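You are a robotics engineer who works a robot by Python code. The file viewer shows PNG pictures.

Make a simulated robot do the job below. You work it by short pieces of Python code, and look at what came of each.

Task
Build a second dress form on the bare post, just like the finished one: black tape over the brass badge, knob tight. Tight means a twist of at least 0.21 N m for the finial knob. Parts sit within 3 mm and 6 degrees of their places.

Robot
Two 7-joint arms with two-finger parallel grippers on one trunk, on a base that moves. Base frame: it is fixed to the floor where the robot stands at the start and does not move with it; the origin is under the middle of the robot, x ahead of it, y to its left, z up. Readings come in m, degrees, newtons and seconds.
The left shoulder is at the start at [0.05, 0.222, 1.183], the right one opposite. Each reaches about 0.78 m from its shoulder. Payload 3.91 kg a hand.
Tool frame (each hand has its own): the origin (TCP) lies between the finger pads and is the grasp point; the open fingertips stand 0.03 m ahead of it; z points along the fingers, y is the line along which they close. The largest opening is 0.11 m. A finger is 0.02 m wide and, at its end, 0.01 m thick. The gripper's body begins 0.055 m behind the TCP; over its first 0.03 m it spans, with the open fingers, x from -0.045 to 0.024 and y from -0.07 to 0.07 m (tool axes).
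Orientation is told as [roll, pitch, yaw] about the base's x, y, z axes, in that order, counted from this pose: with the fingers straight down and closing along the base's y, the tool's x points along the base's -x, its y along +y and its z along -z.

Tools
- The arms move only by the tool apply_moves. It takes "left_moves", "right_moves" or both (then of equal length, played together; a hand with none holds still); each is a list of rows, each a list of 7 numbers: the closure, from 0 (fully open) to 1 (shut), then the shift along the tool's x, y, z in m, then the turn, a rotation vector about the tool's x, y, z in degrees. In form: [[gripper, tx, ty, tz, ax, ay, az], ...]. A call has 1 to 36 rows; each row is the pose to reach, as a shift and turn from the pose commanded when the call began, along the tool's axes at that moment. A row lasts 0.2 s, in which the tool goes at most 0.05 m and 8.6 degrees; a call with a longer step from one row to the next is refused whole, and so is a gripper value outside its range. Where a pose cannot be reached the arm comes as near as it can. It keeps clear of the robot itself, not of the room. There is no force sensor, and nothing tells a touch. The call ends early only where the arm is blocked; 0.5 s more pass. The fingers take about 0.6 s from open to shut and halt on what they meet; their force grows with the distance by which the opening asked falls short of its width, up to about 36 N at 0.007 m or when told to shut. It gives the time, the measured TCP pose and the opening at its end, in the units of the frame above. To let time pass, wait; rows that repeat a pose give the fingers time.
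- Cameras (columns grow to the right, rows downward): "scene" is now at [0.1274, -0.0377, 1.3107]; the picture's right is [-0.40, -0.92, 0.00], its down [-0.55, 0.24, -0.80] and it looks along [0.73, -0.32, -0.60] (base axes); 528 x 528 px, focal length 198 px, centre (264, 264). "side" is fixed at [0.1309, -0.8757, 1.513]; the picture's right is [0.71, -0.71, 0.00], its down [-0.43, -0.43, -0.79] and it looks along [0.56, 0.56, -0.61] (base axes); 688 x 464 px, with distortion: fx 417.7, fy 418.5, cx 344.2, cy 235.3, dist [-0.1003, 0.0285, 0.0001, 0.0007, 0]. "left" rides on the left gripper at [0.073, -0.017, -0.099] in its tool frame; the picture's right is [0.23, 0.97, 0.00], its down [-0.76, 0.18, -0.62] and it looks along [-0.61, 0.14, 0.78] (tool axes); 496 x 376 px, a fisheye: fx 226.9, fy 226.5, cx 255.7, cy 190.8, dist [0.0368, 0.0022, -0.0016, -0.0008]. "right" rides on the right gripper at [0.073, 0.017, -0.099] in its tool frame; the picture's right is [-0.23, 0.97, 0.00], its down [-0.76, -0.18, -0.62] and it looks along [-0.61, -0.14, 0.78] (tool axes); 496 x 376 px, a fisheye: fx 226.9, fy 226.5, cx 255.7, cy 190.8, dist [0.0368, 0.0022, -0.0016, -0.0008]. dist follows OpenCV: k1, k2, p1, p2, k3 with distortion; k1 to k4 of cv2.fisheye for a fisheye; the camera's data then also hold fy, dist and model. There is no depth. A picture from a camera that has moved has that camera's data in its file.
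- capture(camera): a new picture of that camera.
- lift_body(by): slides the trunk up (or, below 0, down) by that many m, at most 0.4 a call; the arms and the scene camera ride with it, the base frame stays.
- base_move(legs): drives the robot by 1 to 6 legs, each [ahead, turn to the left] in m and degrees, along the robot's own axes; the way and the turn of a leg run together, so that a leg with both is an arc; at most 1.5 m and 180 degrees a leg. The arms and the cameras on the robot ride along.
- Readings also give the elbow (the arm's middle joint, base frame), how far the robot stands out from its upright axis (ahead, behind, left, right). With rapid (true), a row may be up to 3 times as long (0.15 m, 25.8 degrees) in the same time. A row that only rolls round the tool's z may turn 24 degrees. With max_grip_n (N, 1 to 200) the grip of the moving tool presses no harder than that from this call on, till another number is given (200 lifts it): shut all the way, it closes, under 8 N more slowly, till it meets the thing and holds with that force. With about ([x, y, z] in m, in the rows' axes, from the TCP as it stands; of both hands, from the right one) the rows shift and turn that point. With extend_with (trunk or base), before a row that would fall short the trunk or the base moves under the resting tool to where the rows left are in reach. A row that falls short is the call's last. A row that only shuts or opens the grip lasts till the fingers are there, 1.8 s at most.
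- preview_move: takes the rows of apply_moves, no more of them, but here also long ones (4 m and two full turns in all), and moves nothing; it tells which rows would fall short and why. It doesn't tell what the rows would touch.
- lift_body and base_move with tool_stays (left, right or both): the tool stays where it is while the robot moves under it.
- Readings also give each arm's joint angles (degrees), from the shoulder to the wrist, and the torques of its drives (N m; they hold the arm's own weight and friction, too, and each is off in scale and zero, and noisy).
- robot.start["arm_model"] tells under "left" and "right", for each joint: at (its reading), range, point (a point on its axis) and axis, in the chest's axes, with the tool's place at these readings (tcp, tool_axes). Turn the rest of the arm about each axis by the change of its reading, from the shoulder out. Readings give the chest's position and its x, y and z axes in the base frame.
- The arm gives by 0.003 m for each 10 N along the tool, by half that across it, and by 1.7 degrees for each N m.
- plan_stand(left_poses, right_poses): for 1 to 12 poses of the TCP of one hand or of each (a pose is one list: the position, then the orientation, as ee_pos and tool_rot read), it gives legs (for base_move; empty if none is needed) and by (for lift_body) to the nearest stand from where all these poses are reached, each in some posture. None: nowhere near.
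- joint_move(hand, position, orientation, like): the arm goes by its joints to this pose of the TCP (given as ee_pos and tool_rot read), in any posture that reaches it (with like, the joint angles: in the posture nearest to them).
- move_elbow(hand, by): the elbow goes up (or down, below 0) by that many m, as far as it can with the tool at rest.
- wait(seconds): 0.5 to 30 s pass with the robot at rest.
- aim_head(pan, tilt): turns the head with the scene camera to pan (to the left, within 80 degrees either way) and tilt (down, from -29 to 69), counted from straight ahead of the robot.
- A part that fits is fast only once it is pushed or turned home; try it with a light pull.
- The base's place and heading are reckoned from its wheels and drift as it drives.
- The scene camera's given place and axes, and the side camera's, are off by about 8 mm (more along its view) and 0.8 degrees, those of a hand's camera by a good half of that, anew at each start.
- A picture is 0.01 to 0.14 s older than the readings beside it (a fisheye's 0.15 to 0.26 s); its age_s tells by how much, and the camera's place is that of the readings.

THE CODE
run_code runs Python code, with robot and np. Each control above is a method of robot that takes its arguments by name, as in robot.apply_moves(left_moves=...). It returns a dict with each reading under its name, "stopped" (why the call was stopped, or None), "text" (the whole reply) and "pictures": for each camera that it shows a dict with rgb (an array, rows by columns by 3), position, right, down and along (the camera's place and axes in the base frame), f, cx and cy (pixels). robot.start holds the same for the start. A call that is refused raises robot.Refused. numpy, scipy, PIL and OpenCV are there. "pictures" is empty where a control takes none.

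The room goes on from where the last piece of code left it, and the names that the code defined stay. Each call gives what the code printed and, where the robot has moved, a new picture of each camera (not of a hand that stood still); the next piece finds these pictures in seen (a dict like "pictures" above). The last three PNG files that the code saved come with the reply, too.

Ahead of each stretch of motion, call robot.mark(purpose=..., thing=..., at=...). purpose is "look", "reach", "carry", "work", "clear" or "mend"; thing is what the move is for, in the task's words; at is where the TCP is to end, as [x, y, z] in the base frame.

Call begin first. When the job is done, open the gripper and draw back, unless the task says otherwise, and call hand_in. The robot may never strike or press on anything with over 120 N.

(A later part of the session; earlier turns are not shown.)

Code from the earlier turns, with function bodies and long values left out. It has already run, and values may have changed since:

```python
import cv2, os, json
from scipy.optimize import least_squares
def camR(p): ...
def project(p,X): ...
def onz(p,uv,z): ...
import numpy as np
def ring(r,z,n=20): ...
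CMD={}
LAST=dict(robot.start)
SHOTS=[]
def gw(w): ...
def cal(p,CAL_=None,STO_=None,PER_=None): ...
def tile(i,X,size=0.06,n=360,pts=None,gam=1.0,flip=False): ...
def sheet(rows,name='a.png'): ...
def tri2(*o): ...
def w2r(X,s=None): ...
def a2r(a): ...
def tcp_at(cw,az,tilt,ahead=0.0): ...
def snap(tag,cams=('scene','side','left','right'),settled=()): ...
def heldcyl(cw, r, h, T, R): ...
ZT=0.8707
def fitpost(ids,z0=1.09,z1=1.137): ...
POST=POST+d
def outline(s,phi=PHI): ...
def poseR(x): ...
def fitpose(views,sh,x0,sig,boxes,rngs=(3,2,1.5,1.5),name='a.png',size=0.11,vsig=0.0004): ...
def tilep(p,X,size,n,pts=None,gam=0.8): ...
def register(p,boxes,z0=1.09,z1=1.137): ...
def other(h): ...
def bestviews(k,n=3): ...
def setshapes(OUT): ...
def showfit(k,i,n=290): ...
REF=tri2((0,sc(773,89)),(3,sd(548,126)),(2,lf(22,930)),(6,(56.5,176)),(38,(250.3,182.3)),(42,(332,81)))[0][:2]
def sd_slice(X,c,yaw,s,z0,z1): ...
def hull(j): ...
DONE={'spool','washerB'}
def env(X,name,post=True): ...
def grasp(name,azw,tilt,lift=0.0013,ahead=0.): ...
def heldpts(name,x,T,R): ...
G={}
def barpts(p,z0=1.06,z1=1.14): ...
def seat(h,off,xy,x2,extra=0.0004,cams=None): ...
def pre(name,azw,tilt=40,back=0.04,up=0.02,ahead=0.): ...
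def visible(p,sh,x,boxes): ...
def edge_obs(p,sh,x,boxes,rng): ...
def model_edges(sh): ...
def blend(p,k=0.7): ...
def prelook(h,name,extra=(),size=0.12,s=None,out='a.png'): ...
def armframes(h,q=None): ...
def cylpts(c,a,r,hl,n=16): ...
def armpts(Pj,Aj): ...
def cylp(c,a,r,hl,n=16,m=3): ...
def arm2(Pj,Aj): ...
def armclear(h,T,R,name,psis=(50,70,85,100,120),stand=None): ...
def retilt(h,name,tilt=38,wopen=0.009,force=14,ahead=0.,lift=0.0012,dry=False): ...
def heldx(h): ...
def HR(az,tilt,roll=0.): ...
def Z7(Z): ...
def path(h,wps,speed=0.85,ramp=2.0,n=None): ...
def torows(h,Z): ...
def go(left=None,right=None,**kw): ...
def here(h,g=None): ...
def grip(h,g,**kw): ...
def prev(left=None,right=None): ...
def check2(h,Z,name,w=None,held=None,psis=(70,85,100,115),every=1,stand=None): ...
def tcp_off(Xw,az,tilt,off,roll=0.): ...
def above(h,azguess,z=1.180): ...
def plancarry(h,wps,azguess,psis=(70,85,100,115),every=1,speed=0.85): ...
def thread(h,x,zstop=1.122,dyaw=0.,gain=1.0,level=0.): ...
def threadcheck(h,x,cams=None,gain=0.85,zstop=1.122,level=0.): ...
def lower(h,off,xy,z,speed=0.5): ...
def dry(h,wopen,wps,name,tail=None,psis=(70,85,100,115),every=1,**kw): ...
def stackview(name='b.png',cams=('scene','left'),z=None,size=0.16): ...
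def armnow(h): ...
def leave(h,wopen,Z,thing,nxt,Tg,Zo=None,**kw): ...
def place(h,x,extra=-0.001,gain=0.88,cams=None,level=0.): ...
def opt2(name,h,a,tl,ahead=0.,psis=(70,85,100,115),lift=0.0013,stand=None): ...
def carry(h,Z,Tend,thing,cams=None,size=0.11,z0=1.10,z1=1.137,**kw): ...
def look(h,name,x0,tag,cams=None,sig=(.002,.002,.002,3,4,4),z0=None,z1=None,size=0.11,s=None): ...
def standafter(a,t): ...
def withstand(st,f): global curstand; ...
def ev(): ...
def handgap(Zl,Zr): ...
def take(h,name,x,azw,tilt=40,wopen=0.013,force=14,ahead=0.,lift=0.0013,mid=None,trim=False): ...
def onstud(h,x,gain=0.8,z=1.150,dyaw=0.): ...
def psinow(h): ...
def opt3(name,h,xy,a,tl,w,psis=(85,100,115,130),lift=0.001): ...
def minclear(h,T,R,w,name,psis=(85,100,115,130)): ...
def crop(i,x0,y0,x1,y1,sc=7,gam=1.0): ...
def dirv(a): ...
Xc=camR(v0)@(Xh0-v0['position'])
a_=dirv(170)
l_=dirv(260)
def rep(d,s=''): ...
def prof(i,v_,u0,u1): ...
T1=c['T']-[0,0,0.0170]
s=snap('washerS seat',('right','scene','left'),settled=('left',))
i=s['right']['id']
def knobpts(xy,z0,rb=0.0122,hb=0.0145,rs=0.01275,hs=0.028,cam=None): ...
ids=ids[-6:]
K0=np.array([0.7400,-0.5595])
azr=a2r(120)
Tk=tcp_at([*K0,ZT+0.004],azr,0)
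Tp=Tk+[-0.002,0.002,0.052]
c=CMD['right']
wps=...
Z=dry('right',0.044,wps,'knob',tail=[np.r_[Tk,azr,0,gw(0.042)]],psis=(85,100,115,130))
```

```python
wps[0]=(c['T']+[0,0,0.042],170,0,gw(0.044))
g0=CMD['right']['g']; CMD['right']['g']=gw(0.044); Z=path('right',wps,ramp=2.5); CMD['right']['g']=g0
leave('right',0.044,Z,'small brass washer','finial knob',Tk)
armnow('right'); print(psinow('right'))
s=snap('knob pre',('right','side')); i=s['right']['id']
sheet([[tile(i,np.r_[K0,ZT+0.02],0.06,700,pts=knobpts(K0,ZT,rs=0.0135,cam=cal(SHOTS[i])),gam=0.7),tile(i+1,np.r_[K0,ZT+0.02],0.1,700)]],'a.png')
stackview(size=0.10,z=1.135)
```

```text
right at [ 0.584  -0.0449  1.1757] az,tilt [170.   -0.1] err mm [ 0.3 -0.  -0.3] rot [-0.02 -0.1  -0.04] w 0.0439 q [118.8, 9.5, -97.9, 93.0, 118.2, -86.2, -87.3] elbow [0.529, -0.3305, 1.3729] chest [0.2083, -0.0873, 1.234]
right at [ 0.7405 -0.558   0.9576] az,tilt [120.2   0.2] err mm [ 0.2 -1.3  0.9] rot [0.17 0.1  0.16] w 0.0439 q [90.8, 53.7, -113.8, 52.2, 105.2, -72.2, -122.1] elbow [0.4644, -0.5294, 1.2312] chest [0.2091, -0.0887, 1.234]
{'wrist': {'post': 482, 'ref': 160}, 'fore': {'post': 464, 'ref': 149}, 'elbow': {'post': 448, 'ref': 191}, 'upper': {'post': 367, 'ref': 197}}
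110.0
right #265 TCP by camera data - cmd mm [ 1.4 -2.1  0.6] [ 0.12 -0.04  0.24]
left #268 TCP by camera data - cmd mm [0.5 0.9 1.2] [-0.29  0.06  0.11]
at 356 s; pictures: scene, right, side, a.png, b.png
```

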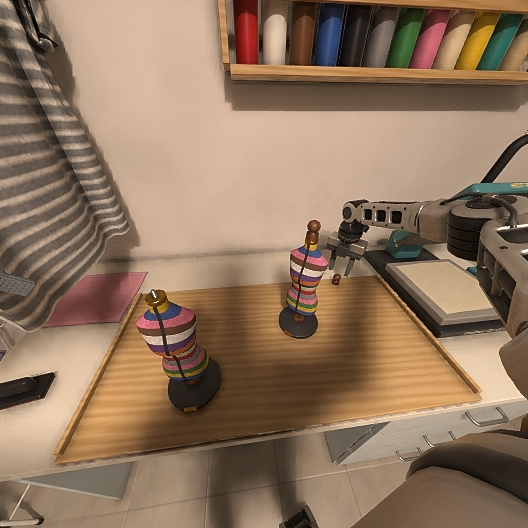

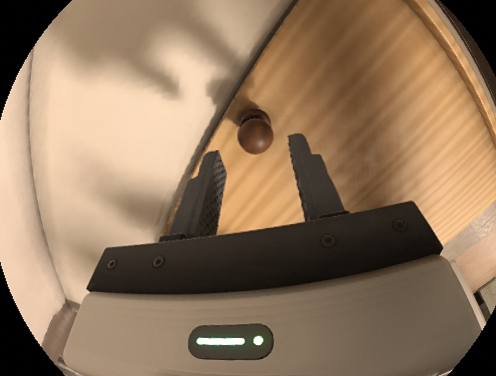

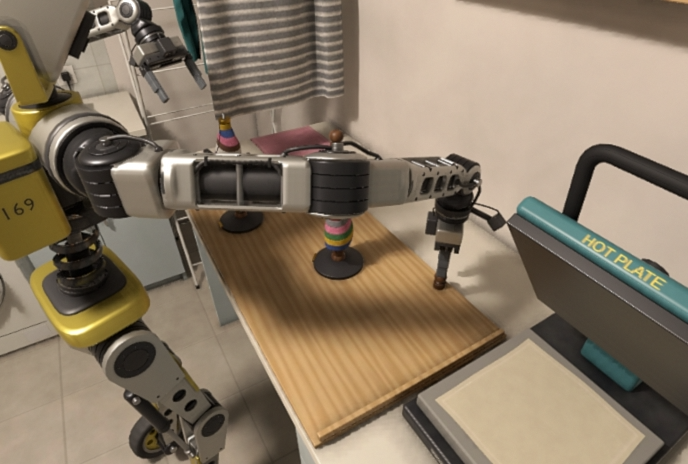

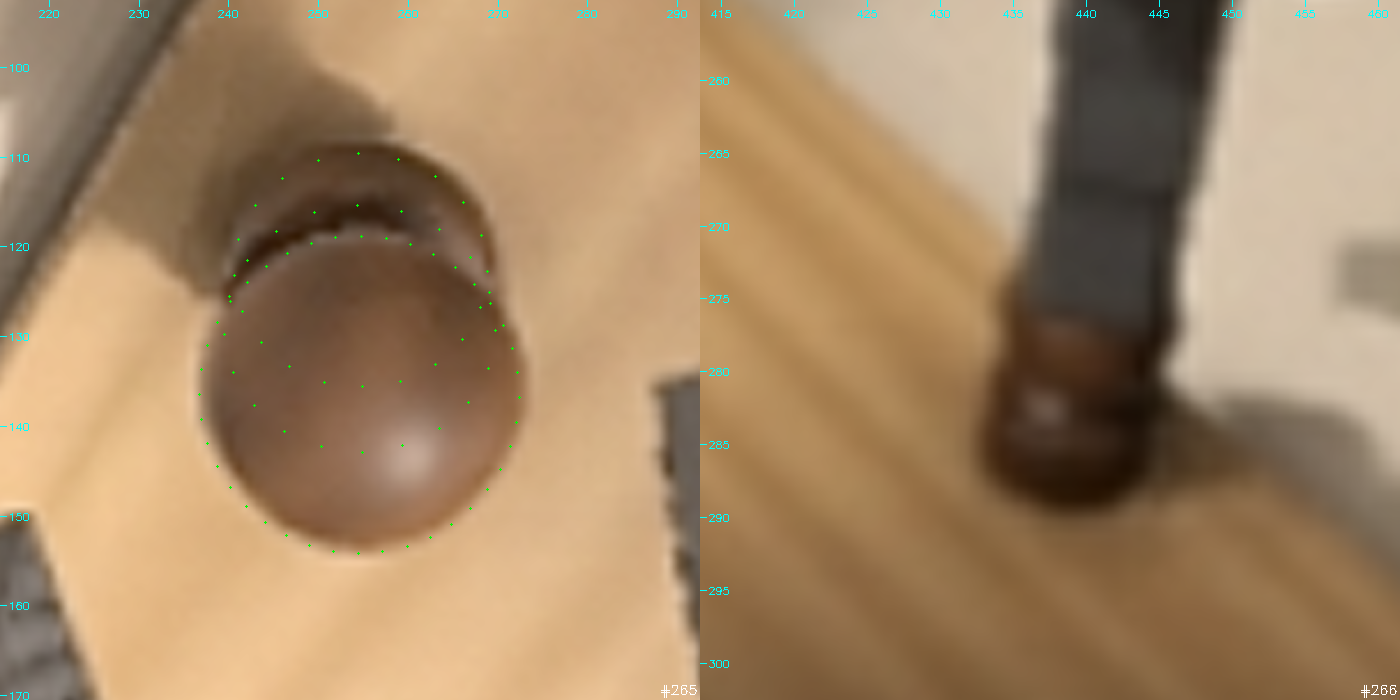

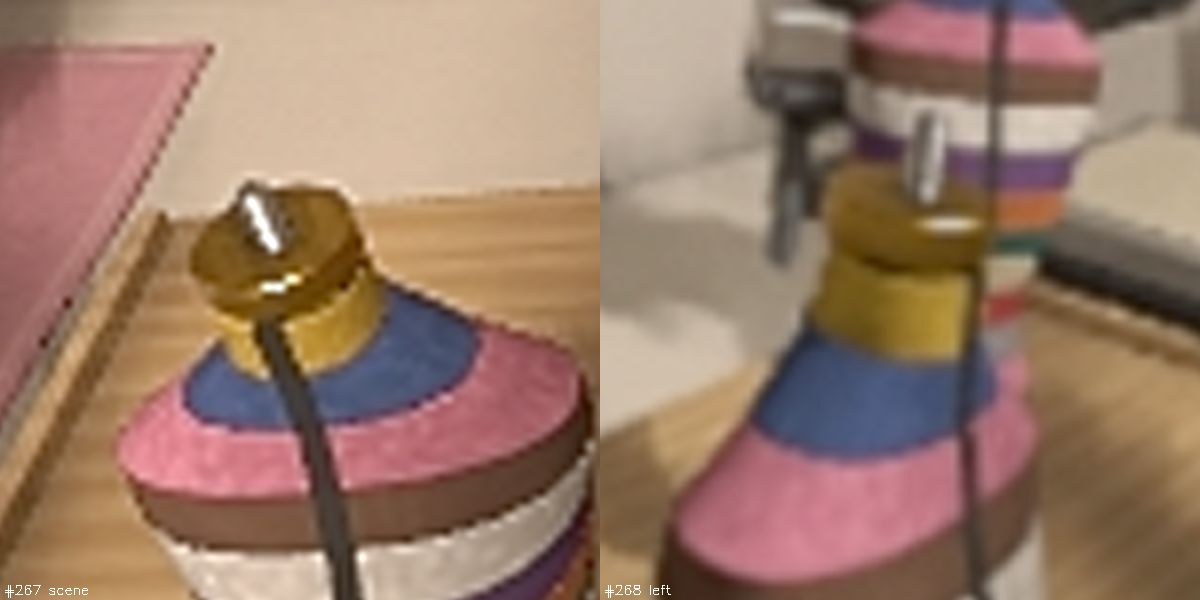

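```python
def ballfit(i,C0,rs=0.0137,n=48,rng=3.0,sel=None):
    """centre pixel and radius of the ball's outline"""
    p=cal(SHOTS[i]); im=cv2.GaussianBlur(p['rgb'].astype(np.float32),(0,0),0.6); uv=project(p,np.array(C0))[0]; r=p['f']*np.arcsin(rs/np.linalg.norm(C0-p['position']))
    from scipy.ndimage import map_coordinates as mc
    for it in range(3):
        P=[]
        for t in (np.linspace(0,360,n,endpoint=False) if sel is None else sel):
            d=np.array([np.cos(np.radians(t)),np.sin(np.radians(t))]); ss=np.arange(-rng,rng+.01,0.1); q=uv+np.outer(r+ss,d)
            val=np.stack([mc(im[...,k],[q[:,1],q[:,0]],order=3) for k in range(3)],1); gr=np.linalg.norm(np.gradient(val,axis=0),axis=1); P.append(q[np.argmax(gr)])
        P=np.array(P); s_=least_squares(lambda y:np.linalg.norm(P-y[:2],axis=1)-y[2],np.r_[uv,r],loss='soft_l1',f_scale=0.2); uv,r=s_.x[:2],s_.x[2]; rng=max(1.5,rng*0.7)
    return uv,r,np.median(abs(s_.fun))
uv,r,e=ballfit(265,np.r_[K0,ZT+0.028]); print(uv,r,e)
p=SHOTS[265]; Kb=onz(cal(p),uv,ZT+0.028)[0]; print(Kb, r/227*np.linalg.norm(Kb-cal(p)['position']))
rel=p['Rc'].T@(w2r(Kb)-p['Tc']); print('ball in tool frame',rel)
c=CMD['right']; Tk=c['T']+c['R']@np.array([rel[0],rel[1],0]); Tk[2]=ZT+0.013+0.03; print(Tk)
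g=gw(0.040); go(right=path('right',[(Tk+[0,0,0.025],c['az'],0,g),(Tk,c['az'],0,g)],speed=0.42))
s=snap('knob round',('right',)); i=s['right']['id']; p=SHOTS[i]
uv,r,e=ballfit(i,Kb); print(uv,r,e); Kb2=onz(cal(p),uv,ZT+0.028)[0]; print(Kb2,'ball in tool frame',p['Rc'].T@(w2r(Kb2)-p['Tc']))
sheet([[crop(i,205,110,305,210,7,0.7)]],'a.png')
```

```text
[254.9587 135.8414] 17.867502498429893 0.2764333719594436
[ 0.7399 -0.5601  0.8987] 0.013659891760689512
ball in tool frame [ 0.0008 -0.0001  0.0586]
[ 0.7408 -0.5574  0.9137]
right at [ 0.7396 -0.558   0.913 ] az,tilt [120.2   0.2] err mm [-1.2 -0.6 -0.7] rot [0.12 0.19 0.16] w 0.0402 q [84.0, 51.2, -112.1, 47.6, 106.1, -67.9, -124.1] elbow [0.4723, -0.5223, 1.2081] chest [0.209, -0.0888, 1.234]
right #269 TCP by camera data - cmd mm [ 1.  -1.7 -0.9] [ 0.21 -0.02  0.27]
[255.5065 165.0887] 23.020000616811338 0.2147523204612245
[ 0.74   -0.5623  0.8987] ball in tool frame [0.0024 0.0007 0.014 ]
at 358 s; pictures: scene, right, side, a.png
```

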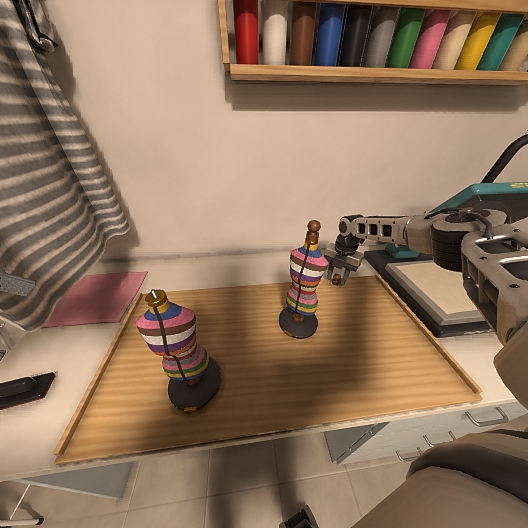

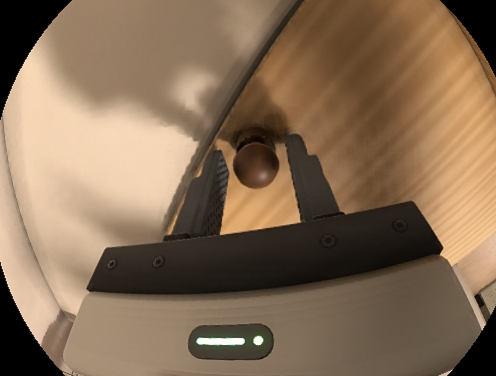

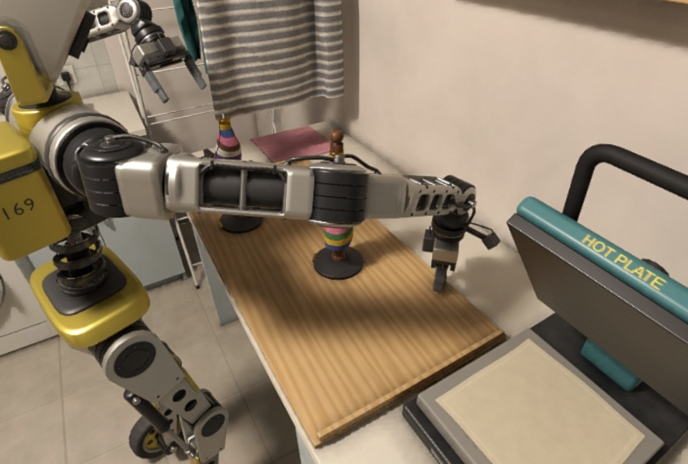

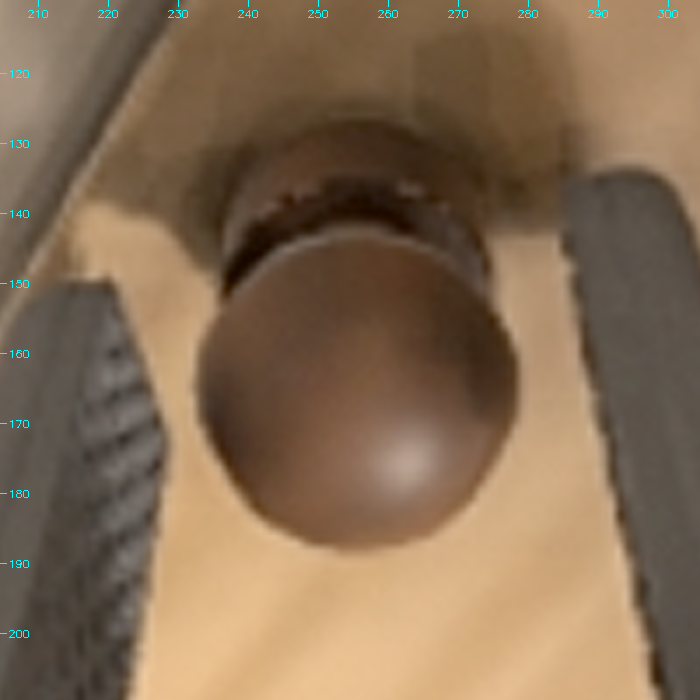

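```python
for i,uvb,uvl,uvr in ((269,(255.3,126.7),(236.3,143.0),(274.8,147.5)),(265,(255.0,108.3),(239.8,121.5),(269.8,122.5))):
    p=SHOTS[i]; v=cal(p); E=onz(v,np.array(uvb),ZT+0.0005)[0]; L_=onz(v,np.array([uvl,uvr]),ZT+0.010); rb=np.linalg.norm(L_[0]-L_[1])/2
    n=E-v['position']; n[2]=0; n/=np.linalg.norm(n); C=E+n*0.0125; print(i,rb,C,p['Rc'].T@(w2r(C)-p['Tc']),p['Rc'].T@(w2r(L_.mean(0))-p['Tc']))
    for hs in (0.024,0.026,0.028):
        uv,r,e=ballfit(i,Kb); B_=onz(v,uv,ZT+hs)[0]; print('  ',hs,p['Rc'].T@(w2r(B_)-p['Tc']),r/227*np.linalg.norm(B_-v['position']))
ids=[p['id'] for p in SHOTS if p['cam'] in('right','left') and np.linalg.norm(cal(p)['position']-[*REF,1.17])<0.4 and np.all(np.abs(project(cal(p),np.r_[REF,1.17])[0]-[255,150])<[170,110])]
dd=[np.linalg.norm(cal(SHOTS[i])['position']-[*REF,1.17]) for i in ids]; ids=[ids[j] for j in np.argsort(dd)][:6]; print(ids,np.sort(dd)[:6])
if ids: sheet([[tilep(cal(SHOTS[i]),np.r_[REF,1.165],0.08,460) for i in ids[:3]]],'a.png')
```

```text
269 0.012515786354819518 [ 0.7403 -0.5626  0.8712] [0.0028 0.0006 0.0415] [0.0062 0.0017 0.032 ]
   0.024 [-0.      0.0001  0.0181] 0.014012428778859998
   0.026 [0.0012 0.0004 0.0161] 0.013772291904625898
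   0.028 [0.0024 0.0007 0.014 ] 0.013532155030391799
265 0.0122471603532618 [ 0.7401 -0.5606  0.8712] [ 0.0014 -0.      0.0861] [0.0051 0.0008 0.0766]
   0.024 [-0.001  -0.0005  0.0626] 0.014004835476417836
   0.026 [-0.0001 -0.0003  0.0606] 0.013831294953639484
   0.028 [ 0.0008 -0.0001  0.0586] 0.013657754430861134
[42, 38, 11, 7, 198] [0.2207 0.2611 0.2918 0.3792 0.3902]
at 358 s; pictures: a.png
```

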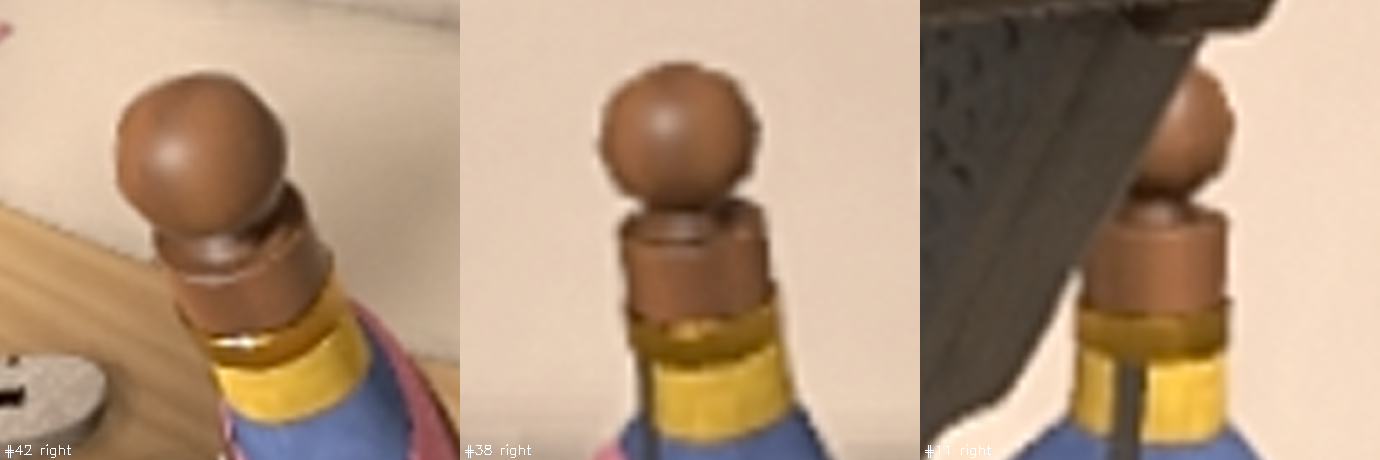

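```python
c=CMD['right']; T1=c['T']+c['R']@np.array([0.0023,0.0005,0])
go(right=[np.r_[T1,c['az'],0,c['g'],0],np.r_[T1,c['az'],0,gw(0.034),0],np.r_[T1,c['az'],0,1,0]],max_grip_n=14)
s=snap('knob held',('right',)); i=s['right']['id']; p=SHOTS[i]; v=cal(p); IK0=i
uv,r,e=ballfit(i,Kb); print(uv,r,e); Kb2=onz(v,uv,ZT+0.0285)[0]; print(Kb2,'ball in tool frame',p['Rc'].T@(w2r(Kb2)-p['Tc']))
sheet([[crop(i,205,110,305,210,7,0.7)]],'a.png')
c=CMD['right']; T_=c['T'].copy()
offk=p['Rc'].T@(w2r(np.r_[Kb2[:2],ZT])-p['Tc']); print(offk)
G['right']=dict(name='knob',w=0.027,off=offk,dyaw=0,held=heldcyl(np.r_[Kb2[:2],ZT],0.013,0.041,c['T'],c['R']),tilt=0)
Ta=np.array([0.5837,-0.0449,1.1645+0.012+offk[2]])
wps=[(T_+[-0.001,0.002,0.06],c['az'],0,1),((0.738,-0.51,1.125),125,0,1),((0.737,-0.345,1.252),140,0,1),((0.64,-0.17,1.258),158,0,1),(Ta,170,0,1)]
Z=path('right',wps,ramp=3,speed=0.8)
check2('right',Z,'knob',w=0.027,held=G['right']['held'],psis=(85,100,115,130)); prev(right=Z)
```

```text
right at [ 0.7409 -0.5597  0.912 ] az,tilt [120.2   0.2] err mm [-0.6 -0.  -1.7] rot [0.17 0.1  0.16] w 0.0265 q [83.8, 51.0, -111.9, 46.8, 106.2, -68.0, -124.7] elbow [0.4737, -0.521, 1.2046] chest [0.2091, -0.0888, 1.234]
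right #270 TCP by camera data - cmd mm [ 0.5 -1.3 -0.2] [ 0.14 -0.01  0.2 ]
[255.4662 169.7665] 22.93679989810344 0.28024287591166974
[ 0.7393 -0.5609  0.8992] ball in tool frame [-0.0009 -0.0001  0.0143]
[-0.0008 -0.0001  0.0428]
 0 [ 0.741 -0.56   0.92 ]  120  0 hot 86 rim 135 tab 19 held:rim 146 | q4 48 q6 -67 q7 -123 mg [35 41 32 12] arm [120 119 123 132]
 1 [ 0.741 -0.559  0.94 ]  120  0 hot 86 rim 139 tab 39 held:rim 147 | q4 50 q6 -69 q7 -122 mg [33 39 30 10] arm [117 116 120 130]
 2 [ 0.741 -0.558  0.972]  120  0 hot 87 rim 149 tab 71 held:rim 154 | q4 54 q6 -71 q7 -121 mg [29 36 26  6] arm [113 113 118 128]
 3 [ 0.74  -0.553  1.011]  120  0 hot 92 ref 153 tab 110 held:rim 173 | q4 57 q6 -74 q7 -120 mg [26 33 21  2] arm [111 112 118 129]
 4 [ 0.739 -0.543  1.049]  121  0 hot 103 ref 144 tab 147 held:ref 171 | q4 60 q6 -78 q7 -119 mg [22 30 18 -2] arm [113 114 121 134]
 5 [ 0.739 -0.529  1.085]  122  0 hot 117 ref 137 tab 184 held:ref 165 | q4 62 q6 -81 q7 -119 mg [19 26 15 -4] arm [117 120 128 142]
 6 [ 0.738 -0.513  1.12 ]  124  0 ref 128 hot 135 tab 219 held:ref 150 | q4 63 q6 -84 q7 -118 mg [15 23 13 -5] arm [124 127 137 153]
 7 [ 0.738 -0.491  1.153]  126  0 ref 111 hot 158 tab 252 held:ref 132 | q4 64 q6 -87 q7 -118 mg [12 20 13 -5] arm [132 138 149 164]
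 8 [ 0.738 -0.465  1.182]  129  0 ref 99 hot 185 tab 281 held:ref 116 | q4 65 q6 -90 q7 -117 mg [ 9 17 13 -4] arm [142 149 163 175]
 9 [ 0.738 -0.436  1.208]  131  0 ref 96 hot 216 tab 307 held:ref 100 | q4 65 q6 -92 q7 -116 mg [ 7 15 15 -2] arm [155 161 173 188]
10 [ 0.737 -0.404  1.23 ]  134  0 ref 80 hot 251 tab 329 held:ref 81 | q4 65 q6 -95 q7 -116 mg [ 5 13 18  1] arm [166 172 186 202]
11 [ 0.737 -0.369  1.247]  137  0 ref 65 hot 290 tab 346 held:ref 68 | q4 64 q6 -96 q7 -115 mg [ 3 11 18  5] arm [168 185 198 214]
12 [ 0.735 -0.331  1.253]  141  0 ref 60 stack 296 tab 352 held:ref 66 | q4 65 q6 -97 q7 -113 mg [ 2 10 18  8] arm [157 185 207 220]
13 [ 0.722 -0.294  1.255]  145  0 ref 62 stack 261 tab 354 held:ref 69 | q4 70 q6 -96 q7 -110 mg [ 2 11 18 11] arm [152 183 209 223]
14 [ 0.701 -0.261  1.256]  148  0 ref 73 stack 225 tab 355 held:ref 79 | q4 76 q6 -95 q7 -107 mg [ 2 11 19 14] arm [148 183 212 226]
15 [ 0.678 -0.23   1.257]  151  0 ref 91 stack 190 tab 356 held:ref 99 | q4 81 q6 -95 q7 -103 mg [ 2 11 20 17] arm [144 182 214 230]
16 [ 0.656 -0.198  1.258]  155  0 ref 117 post 155 tab 357 held:ref 127 | q4 85 q6 -94 q7 -100 mg [ 2 12 20 21] arm [139 179 216 236]
17 [ 0.637 -0.164  1.258]  158  0 post 119 stack 124 tab 357 held:post 123 | q4 87 q6 -94 q7 -97 mg [ 2 12 21 26] arm [131 175 214 243]
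18 [ 0.62  -0.129  1.252]  162  0 post 84 stack 94 tab 351 held:post 86 | q4 88 q6 -93 q7 -94 mg [ 2 12 21 27] arm [117 169 208 242]
19 [ 0.605 -0.095  1.241]  165  0 post 52 stack 68 tab 340 held:post 49 | q4 89 q6 -92 q7 -92 mg [ 4 13 23 28] arm [100 158 202 238]
20 [ 0.593 -0.067  1.229]  167  0 post 33 stack 54 tab 328 held:post 21 | q4 88 q6 -91 q7 -91 mg [ 5 15 24 29] arm [ 87 147 198 223]
21 [ 0.586 -0.05   1.222]  169  0 post 27 stack 47 tab 321 held:post 14 | q4 88 q6 -90 q7 -90 mg [ 5 15 25 29] arm [ 82 140 195 210]
22 [ 0.584 -0.045  1.219]  170  0 post 25 stack 44 tab 318 held:post 13 | q4 88 q6 -90 q7 -90 mg [ 6 16 25 29] arm [ 81 138 194 205]
23 rows: every row is in reach
at 359 s; pictures: scene, right, side, a.png
```

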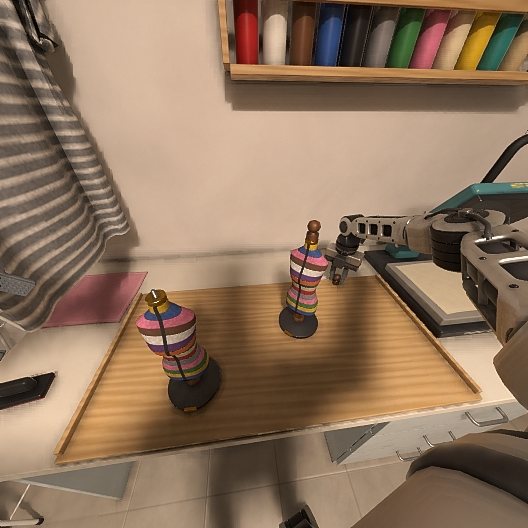

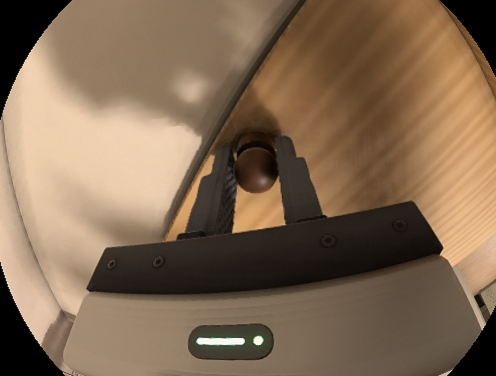

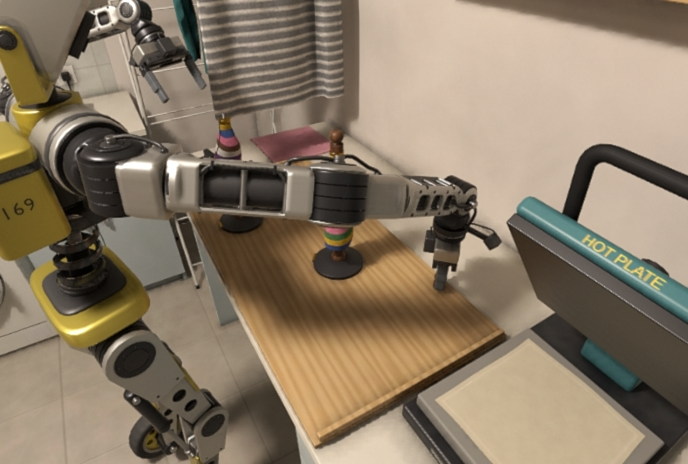

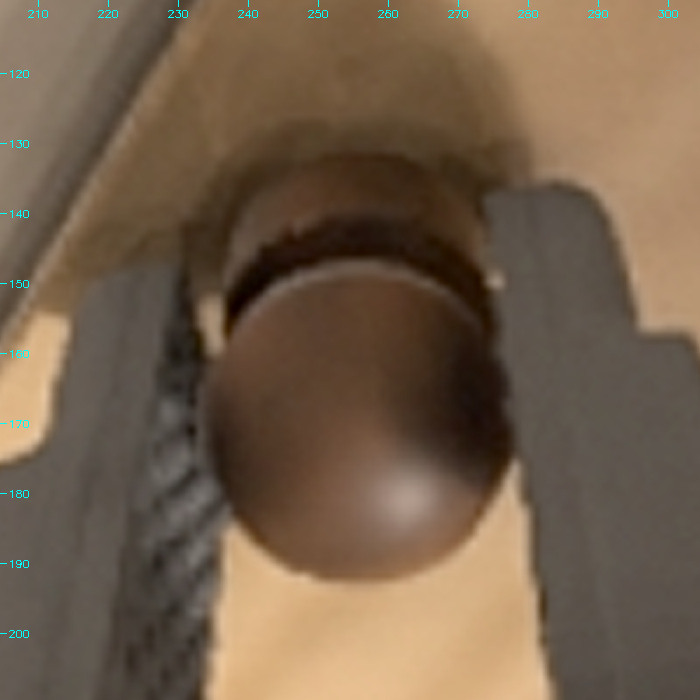

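```python
robot.mark(purpose='carry',thing='finial knob',at=[0.5837,-0.0449,float(1.158+offk[2])]); go(right=Z); print(psinow('right'))
s=snap('knob above',('right','scene','left'),settled=('left',)); i=s['right']['id']; IK1=i
sheet([[crop(i,215,100,295,200,8,0.8),crop(IK0,215,100,295,200,8,0.8)]],'a.png')
sheet([[crop(i+1,130,262,174,310,15,0.7),crop(i+2,218,158,262,206,15,0.7)]],'b.png'); print(LAST['right_joint torques'])
```

```text
right at [ 0.5826 -0.0444  1.2187] az,tilt [169.8   0.1] err mm [-1.1  0.5 -0.6] rot [ 0.02  0.1  -0.2 ] w 0.0259 q [121.6, 9.0, -94.0, 88.8, 121.2, -91.9, -88.5] elbow [0.5194, -0.3231, 1.3869] chest [0.2091, -0.0888, 1.2341]
110.0
right #271 TCP by camera data - cmd mm [ 0.4  0.6 -1.3] [-0.01  0.02 -0.14]
left #273 TCP by camera data - cmd mm [0.6 0.7 1.2] [-0.27  0.07  0.09]
[8.97, 1.8, 3.51, -2.38, 0.05, 0.07, 0.0]
at 364 s; pictures: scene, right, side, a.png, b.png
```

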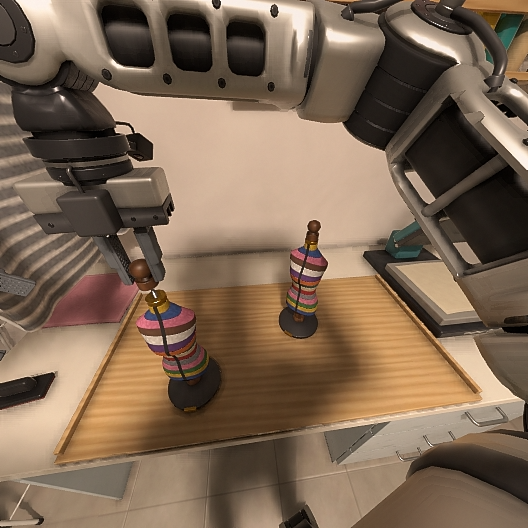

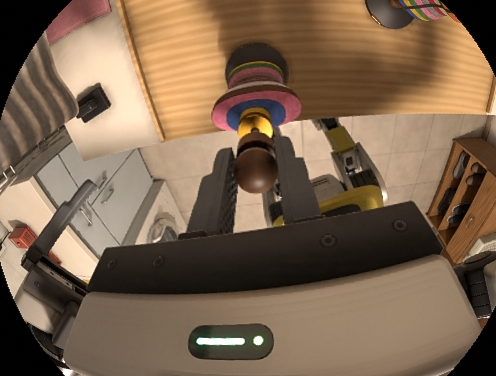

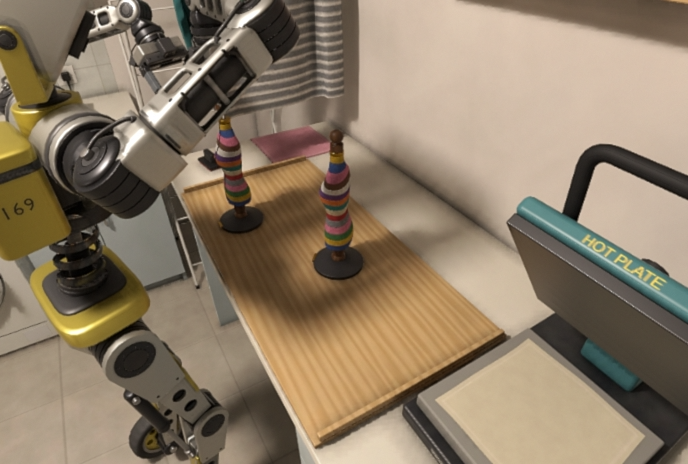

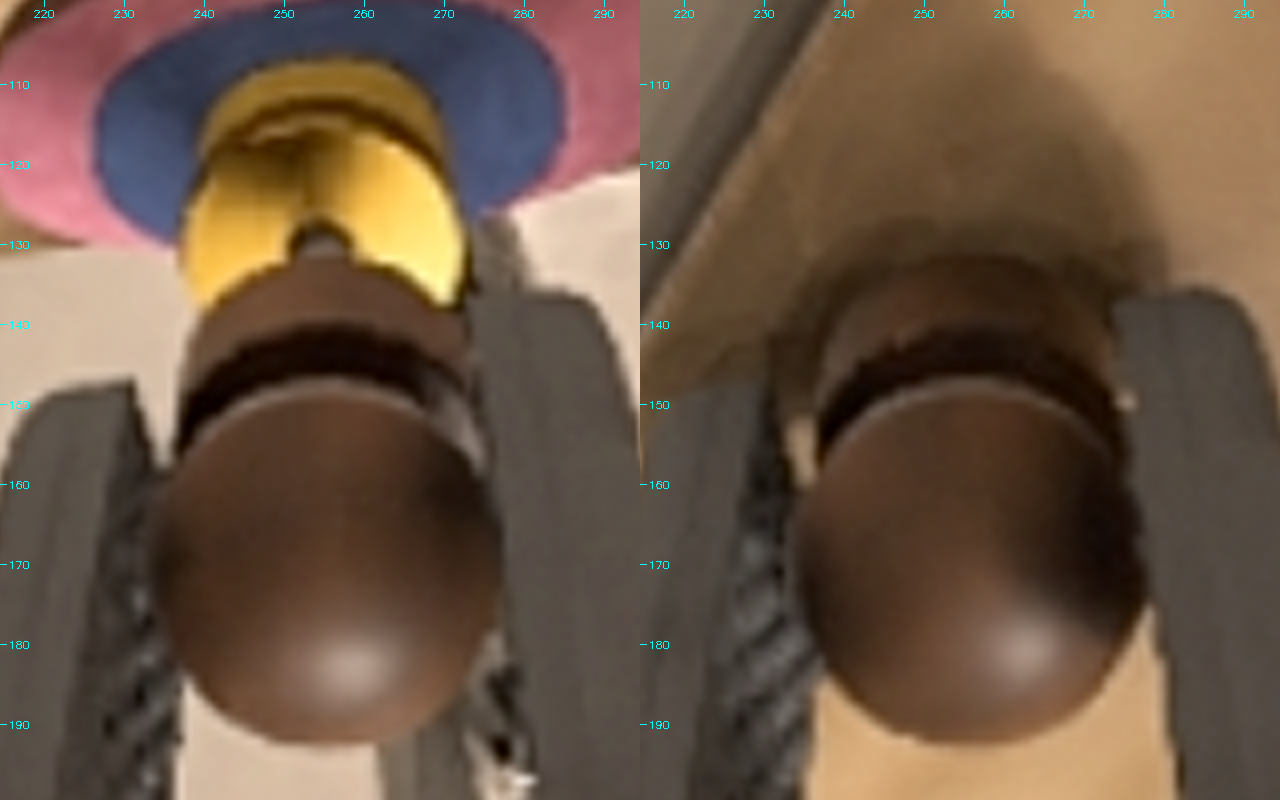

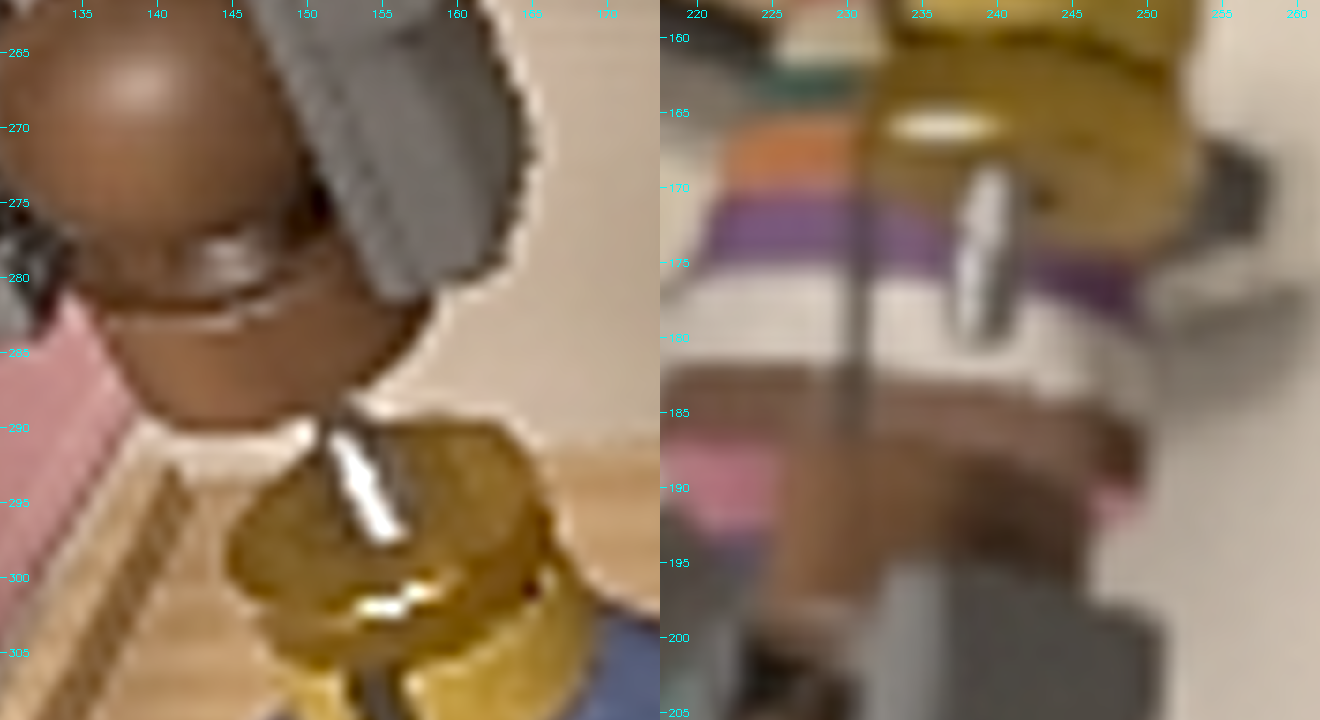

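```python
v0=cal(SHOTS[IK0]); v=cal(SHOTS[IK1])
E=onz(v0,np.array([255.3,131.3]),ZT+0.0005)[0]; n=E-v0['position']; n[2]=0; n/=np.linalg.norm(n); Cb=E+n*0.0125; Cb[2]=ZT
Bc=onz(v0,np.array([255.45,169.8]),ZT+0.0285)[0]; print(Cb,Bc)
XcK=camR(v0)@(np.r_[(Cb[:2]+Bc[:2])/2,ZT]-v0['position']); Xk=v['position']+camR(v).T@XcK; print('knob bottom',Xk,((Xk[:2]-POST)*1000).round(1))
for z in (1.1505,1.152):
    Wt=onz(v,np.array([254.7,131.4]),z)[0]; rep(Xk-Wt,'vs washer centre %.4f'%z)
# calibration: neck's bottom near edge in the picture where the washer went in (259) and now
for i,uvn,Xc_ in ((253,(256.0,111.7),Xc),(259,(256.0,118.6),Xc),(262,(256.0,127.2),Xc),(IK1,(255.8,106.3),XcK)):
    vv=cal(SHOTS[i]); N=onz(vv,np.array(uvn),1.1298)[0]; P=vv['position']+camR(vv).T@Xc_; rep(P-N,str(i))
def edge_u(i,vr,u0,u1):
    im=cv2.GaussianBlur(SHOTS[i]['rgb'].astype(np.float32),(0,0),0.4); row=im[vr[0]:vr[1]+1].mean(0); g=np.linalg.norm(np.diff(row,axis=0),axis=1); k=np.arange(u0,u1); w=g[k]**2; return ((k+0.5)*w).sum()/w.sum()
iL=IK1+2; a=edge_u(iL,(190,192),222,229); b=edge_u(iL,(193,195),243,250); s0=edge_u(iL,(177,179),234,239); s1=edge_u(iL,(177,179),239,243); print(a,b,(a+b)/2,s0,s1,(s0+s1)/2)
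S=np.array([0.5808,-0.0472]); vs=cal(SHOTS[IK1+1]); vl=cal(SHOTS[iL])
print(project(vl,np.array([[*S,1.163],[*S,1.180],[*S,1.184]])))
sheet([[tile(IK1+1,np.r_[S,1.175],0.075,700,pts=np.vstack([knobpts(S,1.176,rb=0.0126,rs=0.0136,hs=0.029,cam=vs),ring(0.014,0)+[*S,1.1515],ring(0.014,0)+[*S,1.1435]])),tile(iL,np.r_[S,1.175],0.075,700,pts=np.vstack([knobpts(S,1.176,rb=0.0126,rs=0.0136,hs=0.029,cam=vl),ring(0.014,0)+[*S,1.1515],ring(0.014,0)+[*S,1.1435]]))]],'a.png')
```

```text
[ 0.7395 -0.5609  0.8707] [ 0.7393 -0.5608  0.8992]
knob bottom [ 0.5815 -0.0447  1.1752] [-1.5  2.2]
vs washer centre 1.1505 along/lateral 1.47 0.18
vs washer centre 1.1520 along/lateral 2.11 0.02
253 along/lateral 16.0 -4.28
259 along/lateral 13.41 -3.66
262 along/lateral 13.3 -3.65
271 along/lateral 15.21 -4.01
225.40247955746617 246.386455506679 235.89446753207258 237.6141704008493 240.46003966182394 239.03710503133664
[[237.6993 177.1229]
 [235.2956 190.8487]
 [234.7256 194.1422]]
at 364 s; pictures: a.png
```

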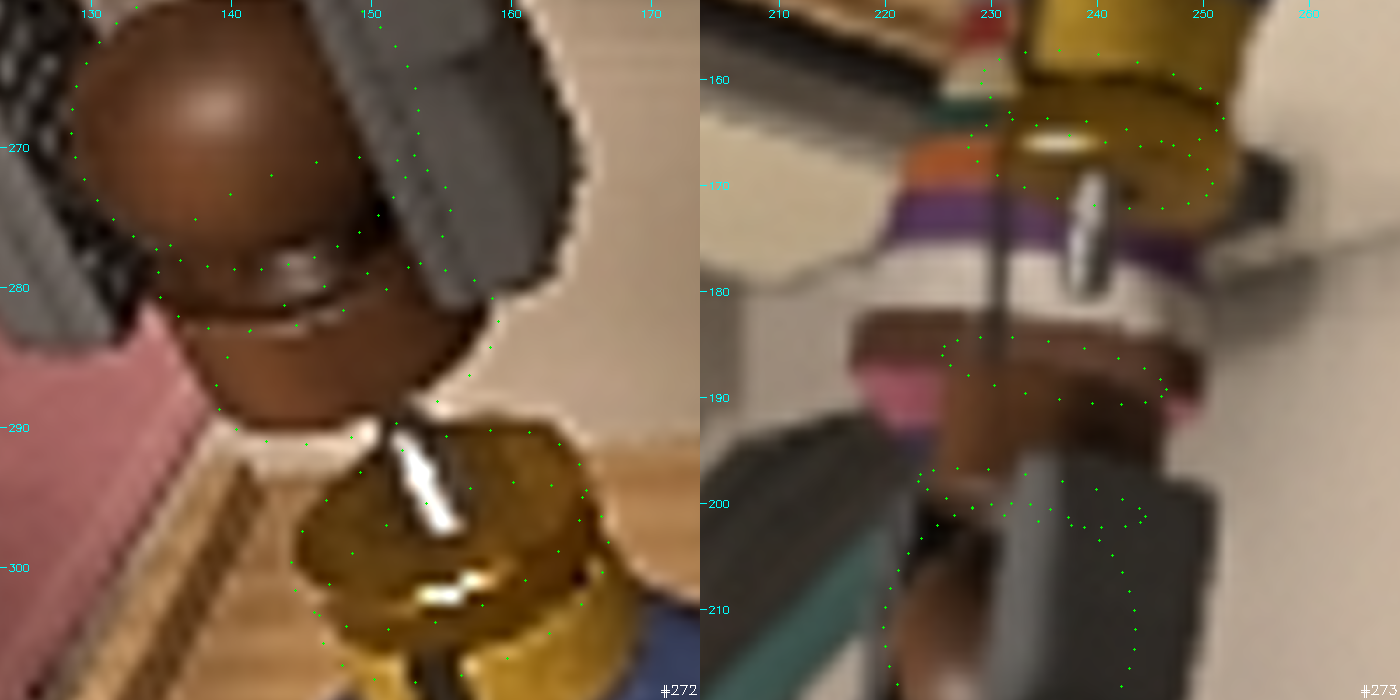

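```python
c=CMD['right']; T1=c['T']-0.0012*a_+0.0003*l_
Z=path('right',[(T1-[0,0,0.006],c['az'],0,1),(T1-[0,0,0.0148],c['az'],0,1)],ramp=1.5,n=5); go(right=Z)
print(LAST['right_joint torques'])
s=snap('knob on',('right','scene','left'),settled=('left',)); i=s['right']['id']; IK2=i
sheet([[crop(i,215,100,295,200,8,0.8),crop(IK1,215,100,295,200,8,0.8)]],'a.png')
sheet([[crop(i+1,133,268,177,316,15,0.7),crop(i+2,218,155,262,203,15,0.7)]],'b.png')
```

```text
right at [ 0.5831 -0.0454  1.2035] az,tilt [169.8   0.1] err mm [-1.7  0.  -1. ] rot [ 0.02  0.1  -0.2 ] w 0.0259 q [120.7, 9.4, -95.7, 90.2, 120.4, -89.8, -88.5] elbow [0.5275, -0.3274, 1.3861] chest [0.2092, -0.0881, 1.2353]
[8.74, 2.18, 3.62, -2.84, -0.03, -0.06, 0.01]
right #274 TCP by camera data - cmd mm [-0.3 -1.6 -0.5] [-0.05  0.12 -0.1 ]
left #276 TCP by camera data - cmd mm [0.6 1.  1. ] [-0.29  0.08  0.11]
at 365 s; pictures: scene, right, side, a.png, b.png
```

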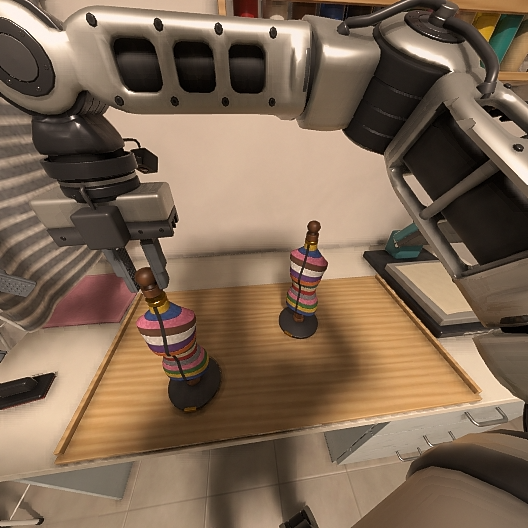

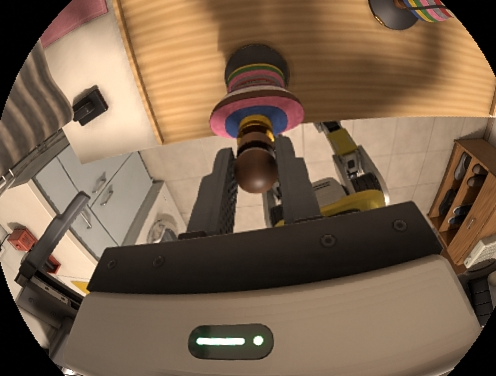

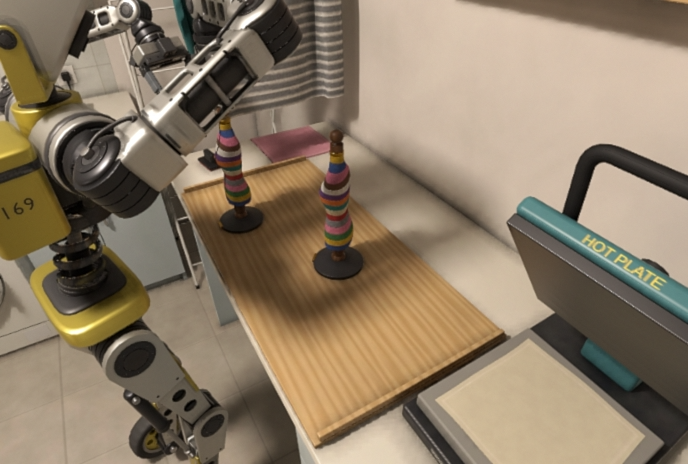

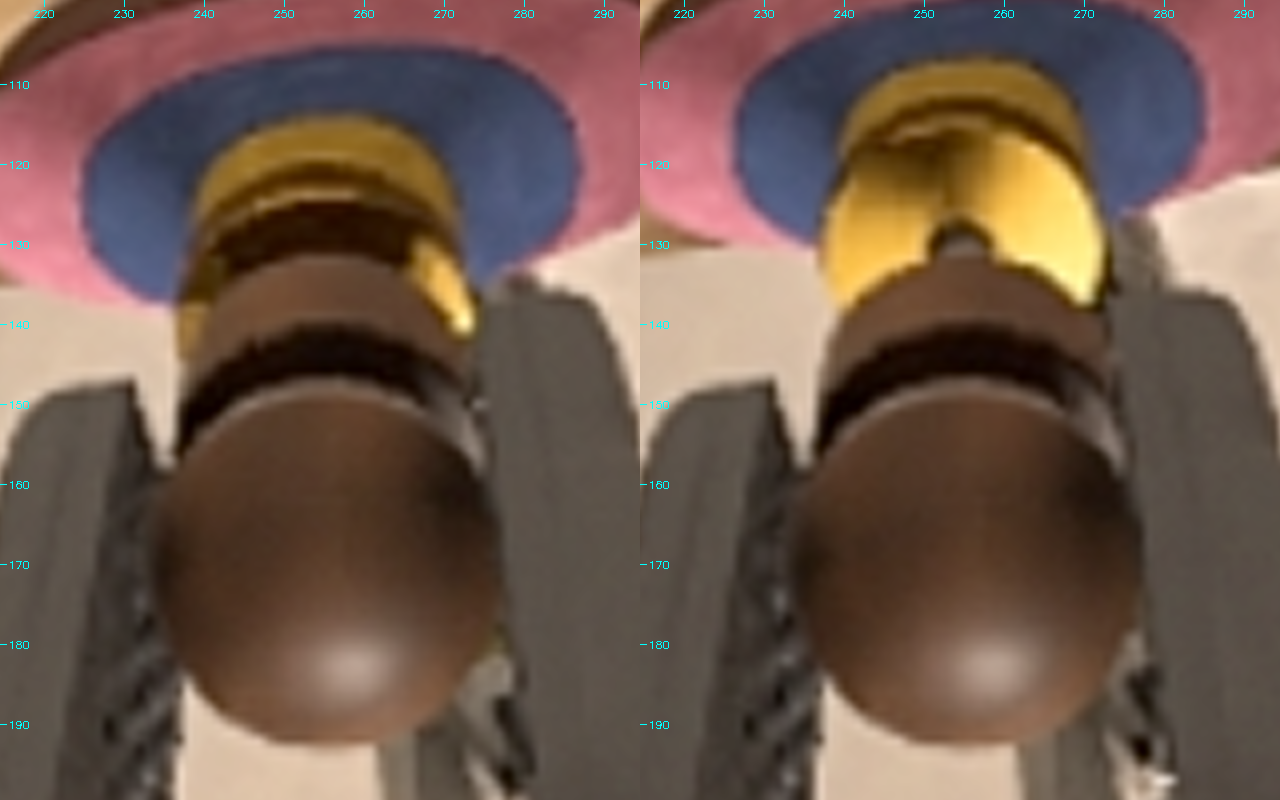

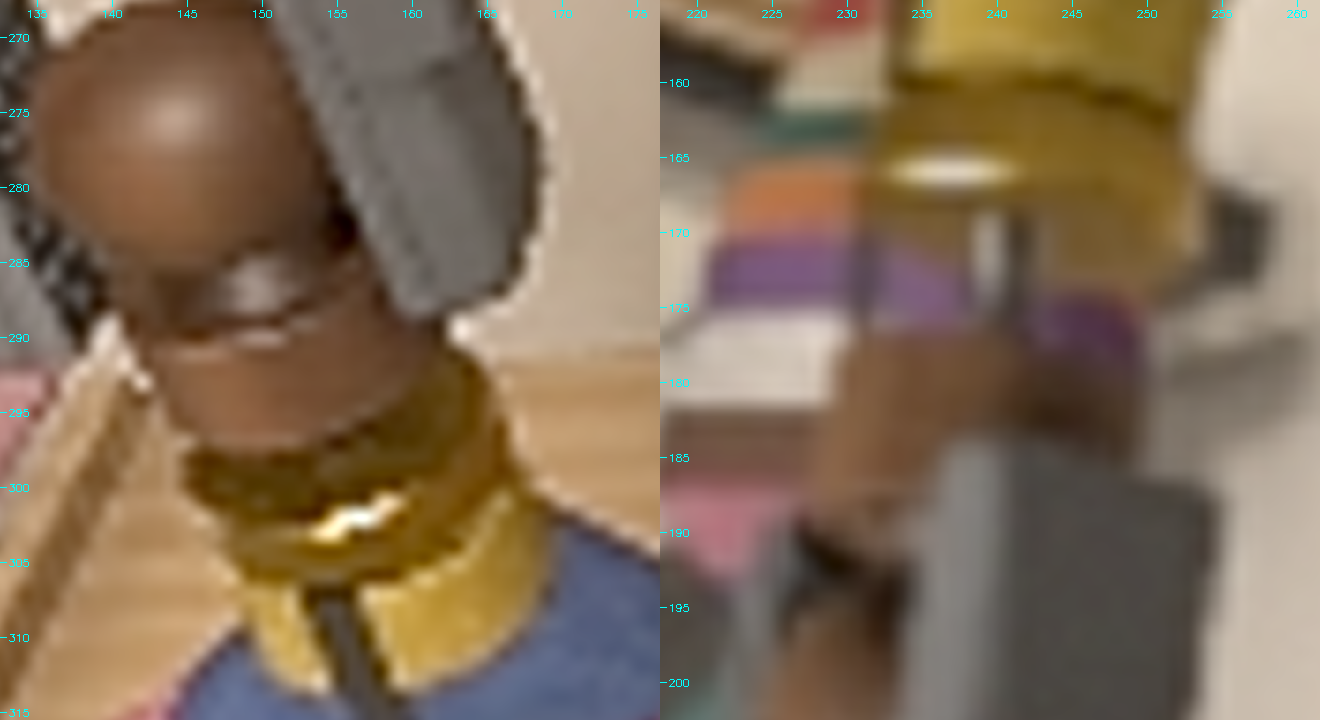

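```python
def neckrel(i,uvn,Xc_):
    vv=cal(SHOTS[i]); N=onz(vv,np.array(uvn),1.1298)[0]; P=vv['position']+camR(vv).T@Xc_; rep(P-N,str(i)+' z %.4f'%P[2])
def edge_v(i,ur,v0,v1):
    im=cv2.GaussianBlur(SHOTS[i]['rgb'].astype(np.float32),(0,0),0.4); col=im[:,ur[0]:ur[1]+1].mean(1); g=np.linalg.norm(np.diff(col,axis=0),axis=1); k=np.arange(v0,v1); w=g[k]**2; return ((k+0.5)*w).sum()/w.sum()
for i,vv,Xc_ in ((253,111.7,Xc),(259,118.6,Xc),(262,127.2,Xc),(IK1,106.3,XcK),(IK2,113.6,XcK)):
    e=edge_v(i,(254,258),int(vv)-2,int(vv)+3); print(round(e,2),end=' '); neckrel(i,(256.0,e),Xc_)
iL=IK2+2; a=edge_u(iL,(178,180),226,232); b=edge_u(iL,(181,183),247,253); print(a,b,(a+b)/2, 'stud',(edge_u(iL,(172,174),236,239)+edge_u(iL,(172,174),241,244))/2)
v=cal(SHOTS[IK2]); print(v['position']+camR(v).T@XcK)
print(tri2((IK2,(255.45,169.8)),(IK2+1,(144.8,277.3))))
```

```text
112.32 253 z 1.1761 along/lateral 15.5 -4.16
119.16 259 z 1.1679 along/lateral 12.97 -3.56
127.76 262 z 1.1514 along/lateral 12.9 -3.56
107.09 271 z 1.1752 along/lateral 14.48 -4.01
114.13 274 z 1.1612 along/lateral 13.03 -3.66
229.01994181762674 249.86645956997424 239.4432006938005 stud 240.4363053560591
[ 0.5818 -0.0475  1.1612]
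(array([ 0.5816, -0.0467,  1.1898]), [array([-1.1,  0.7]), array([ 0.7, -0. ])])
at 365 s; pictures: none, as the robot has not moved
```

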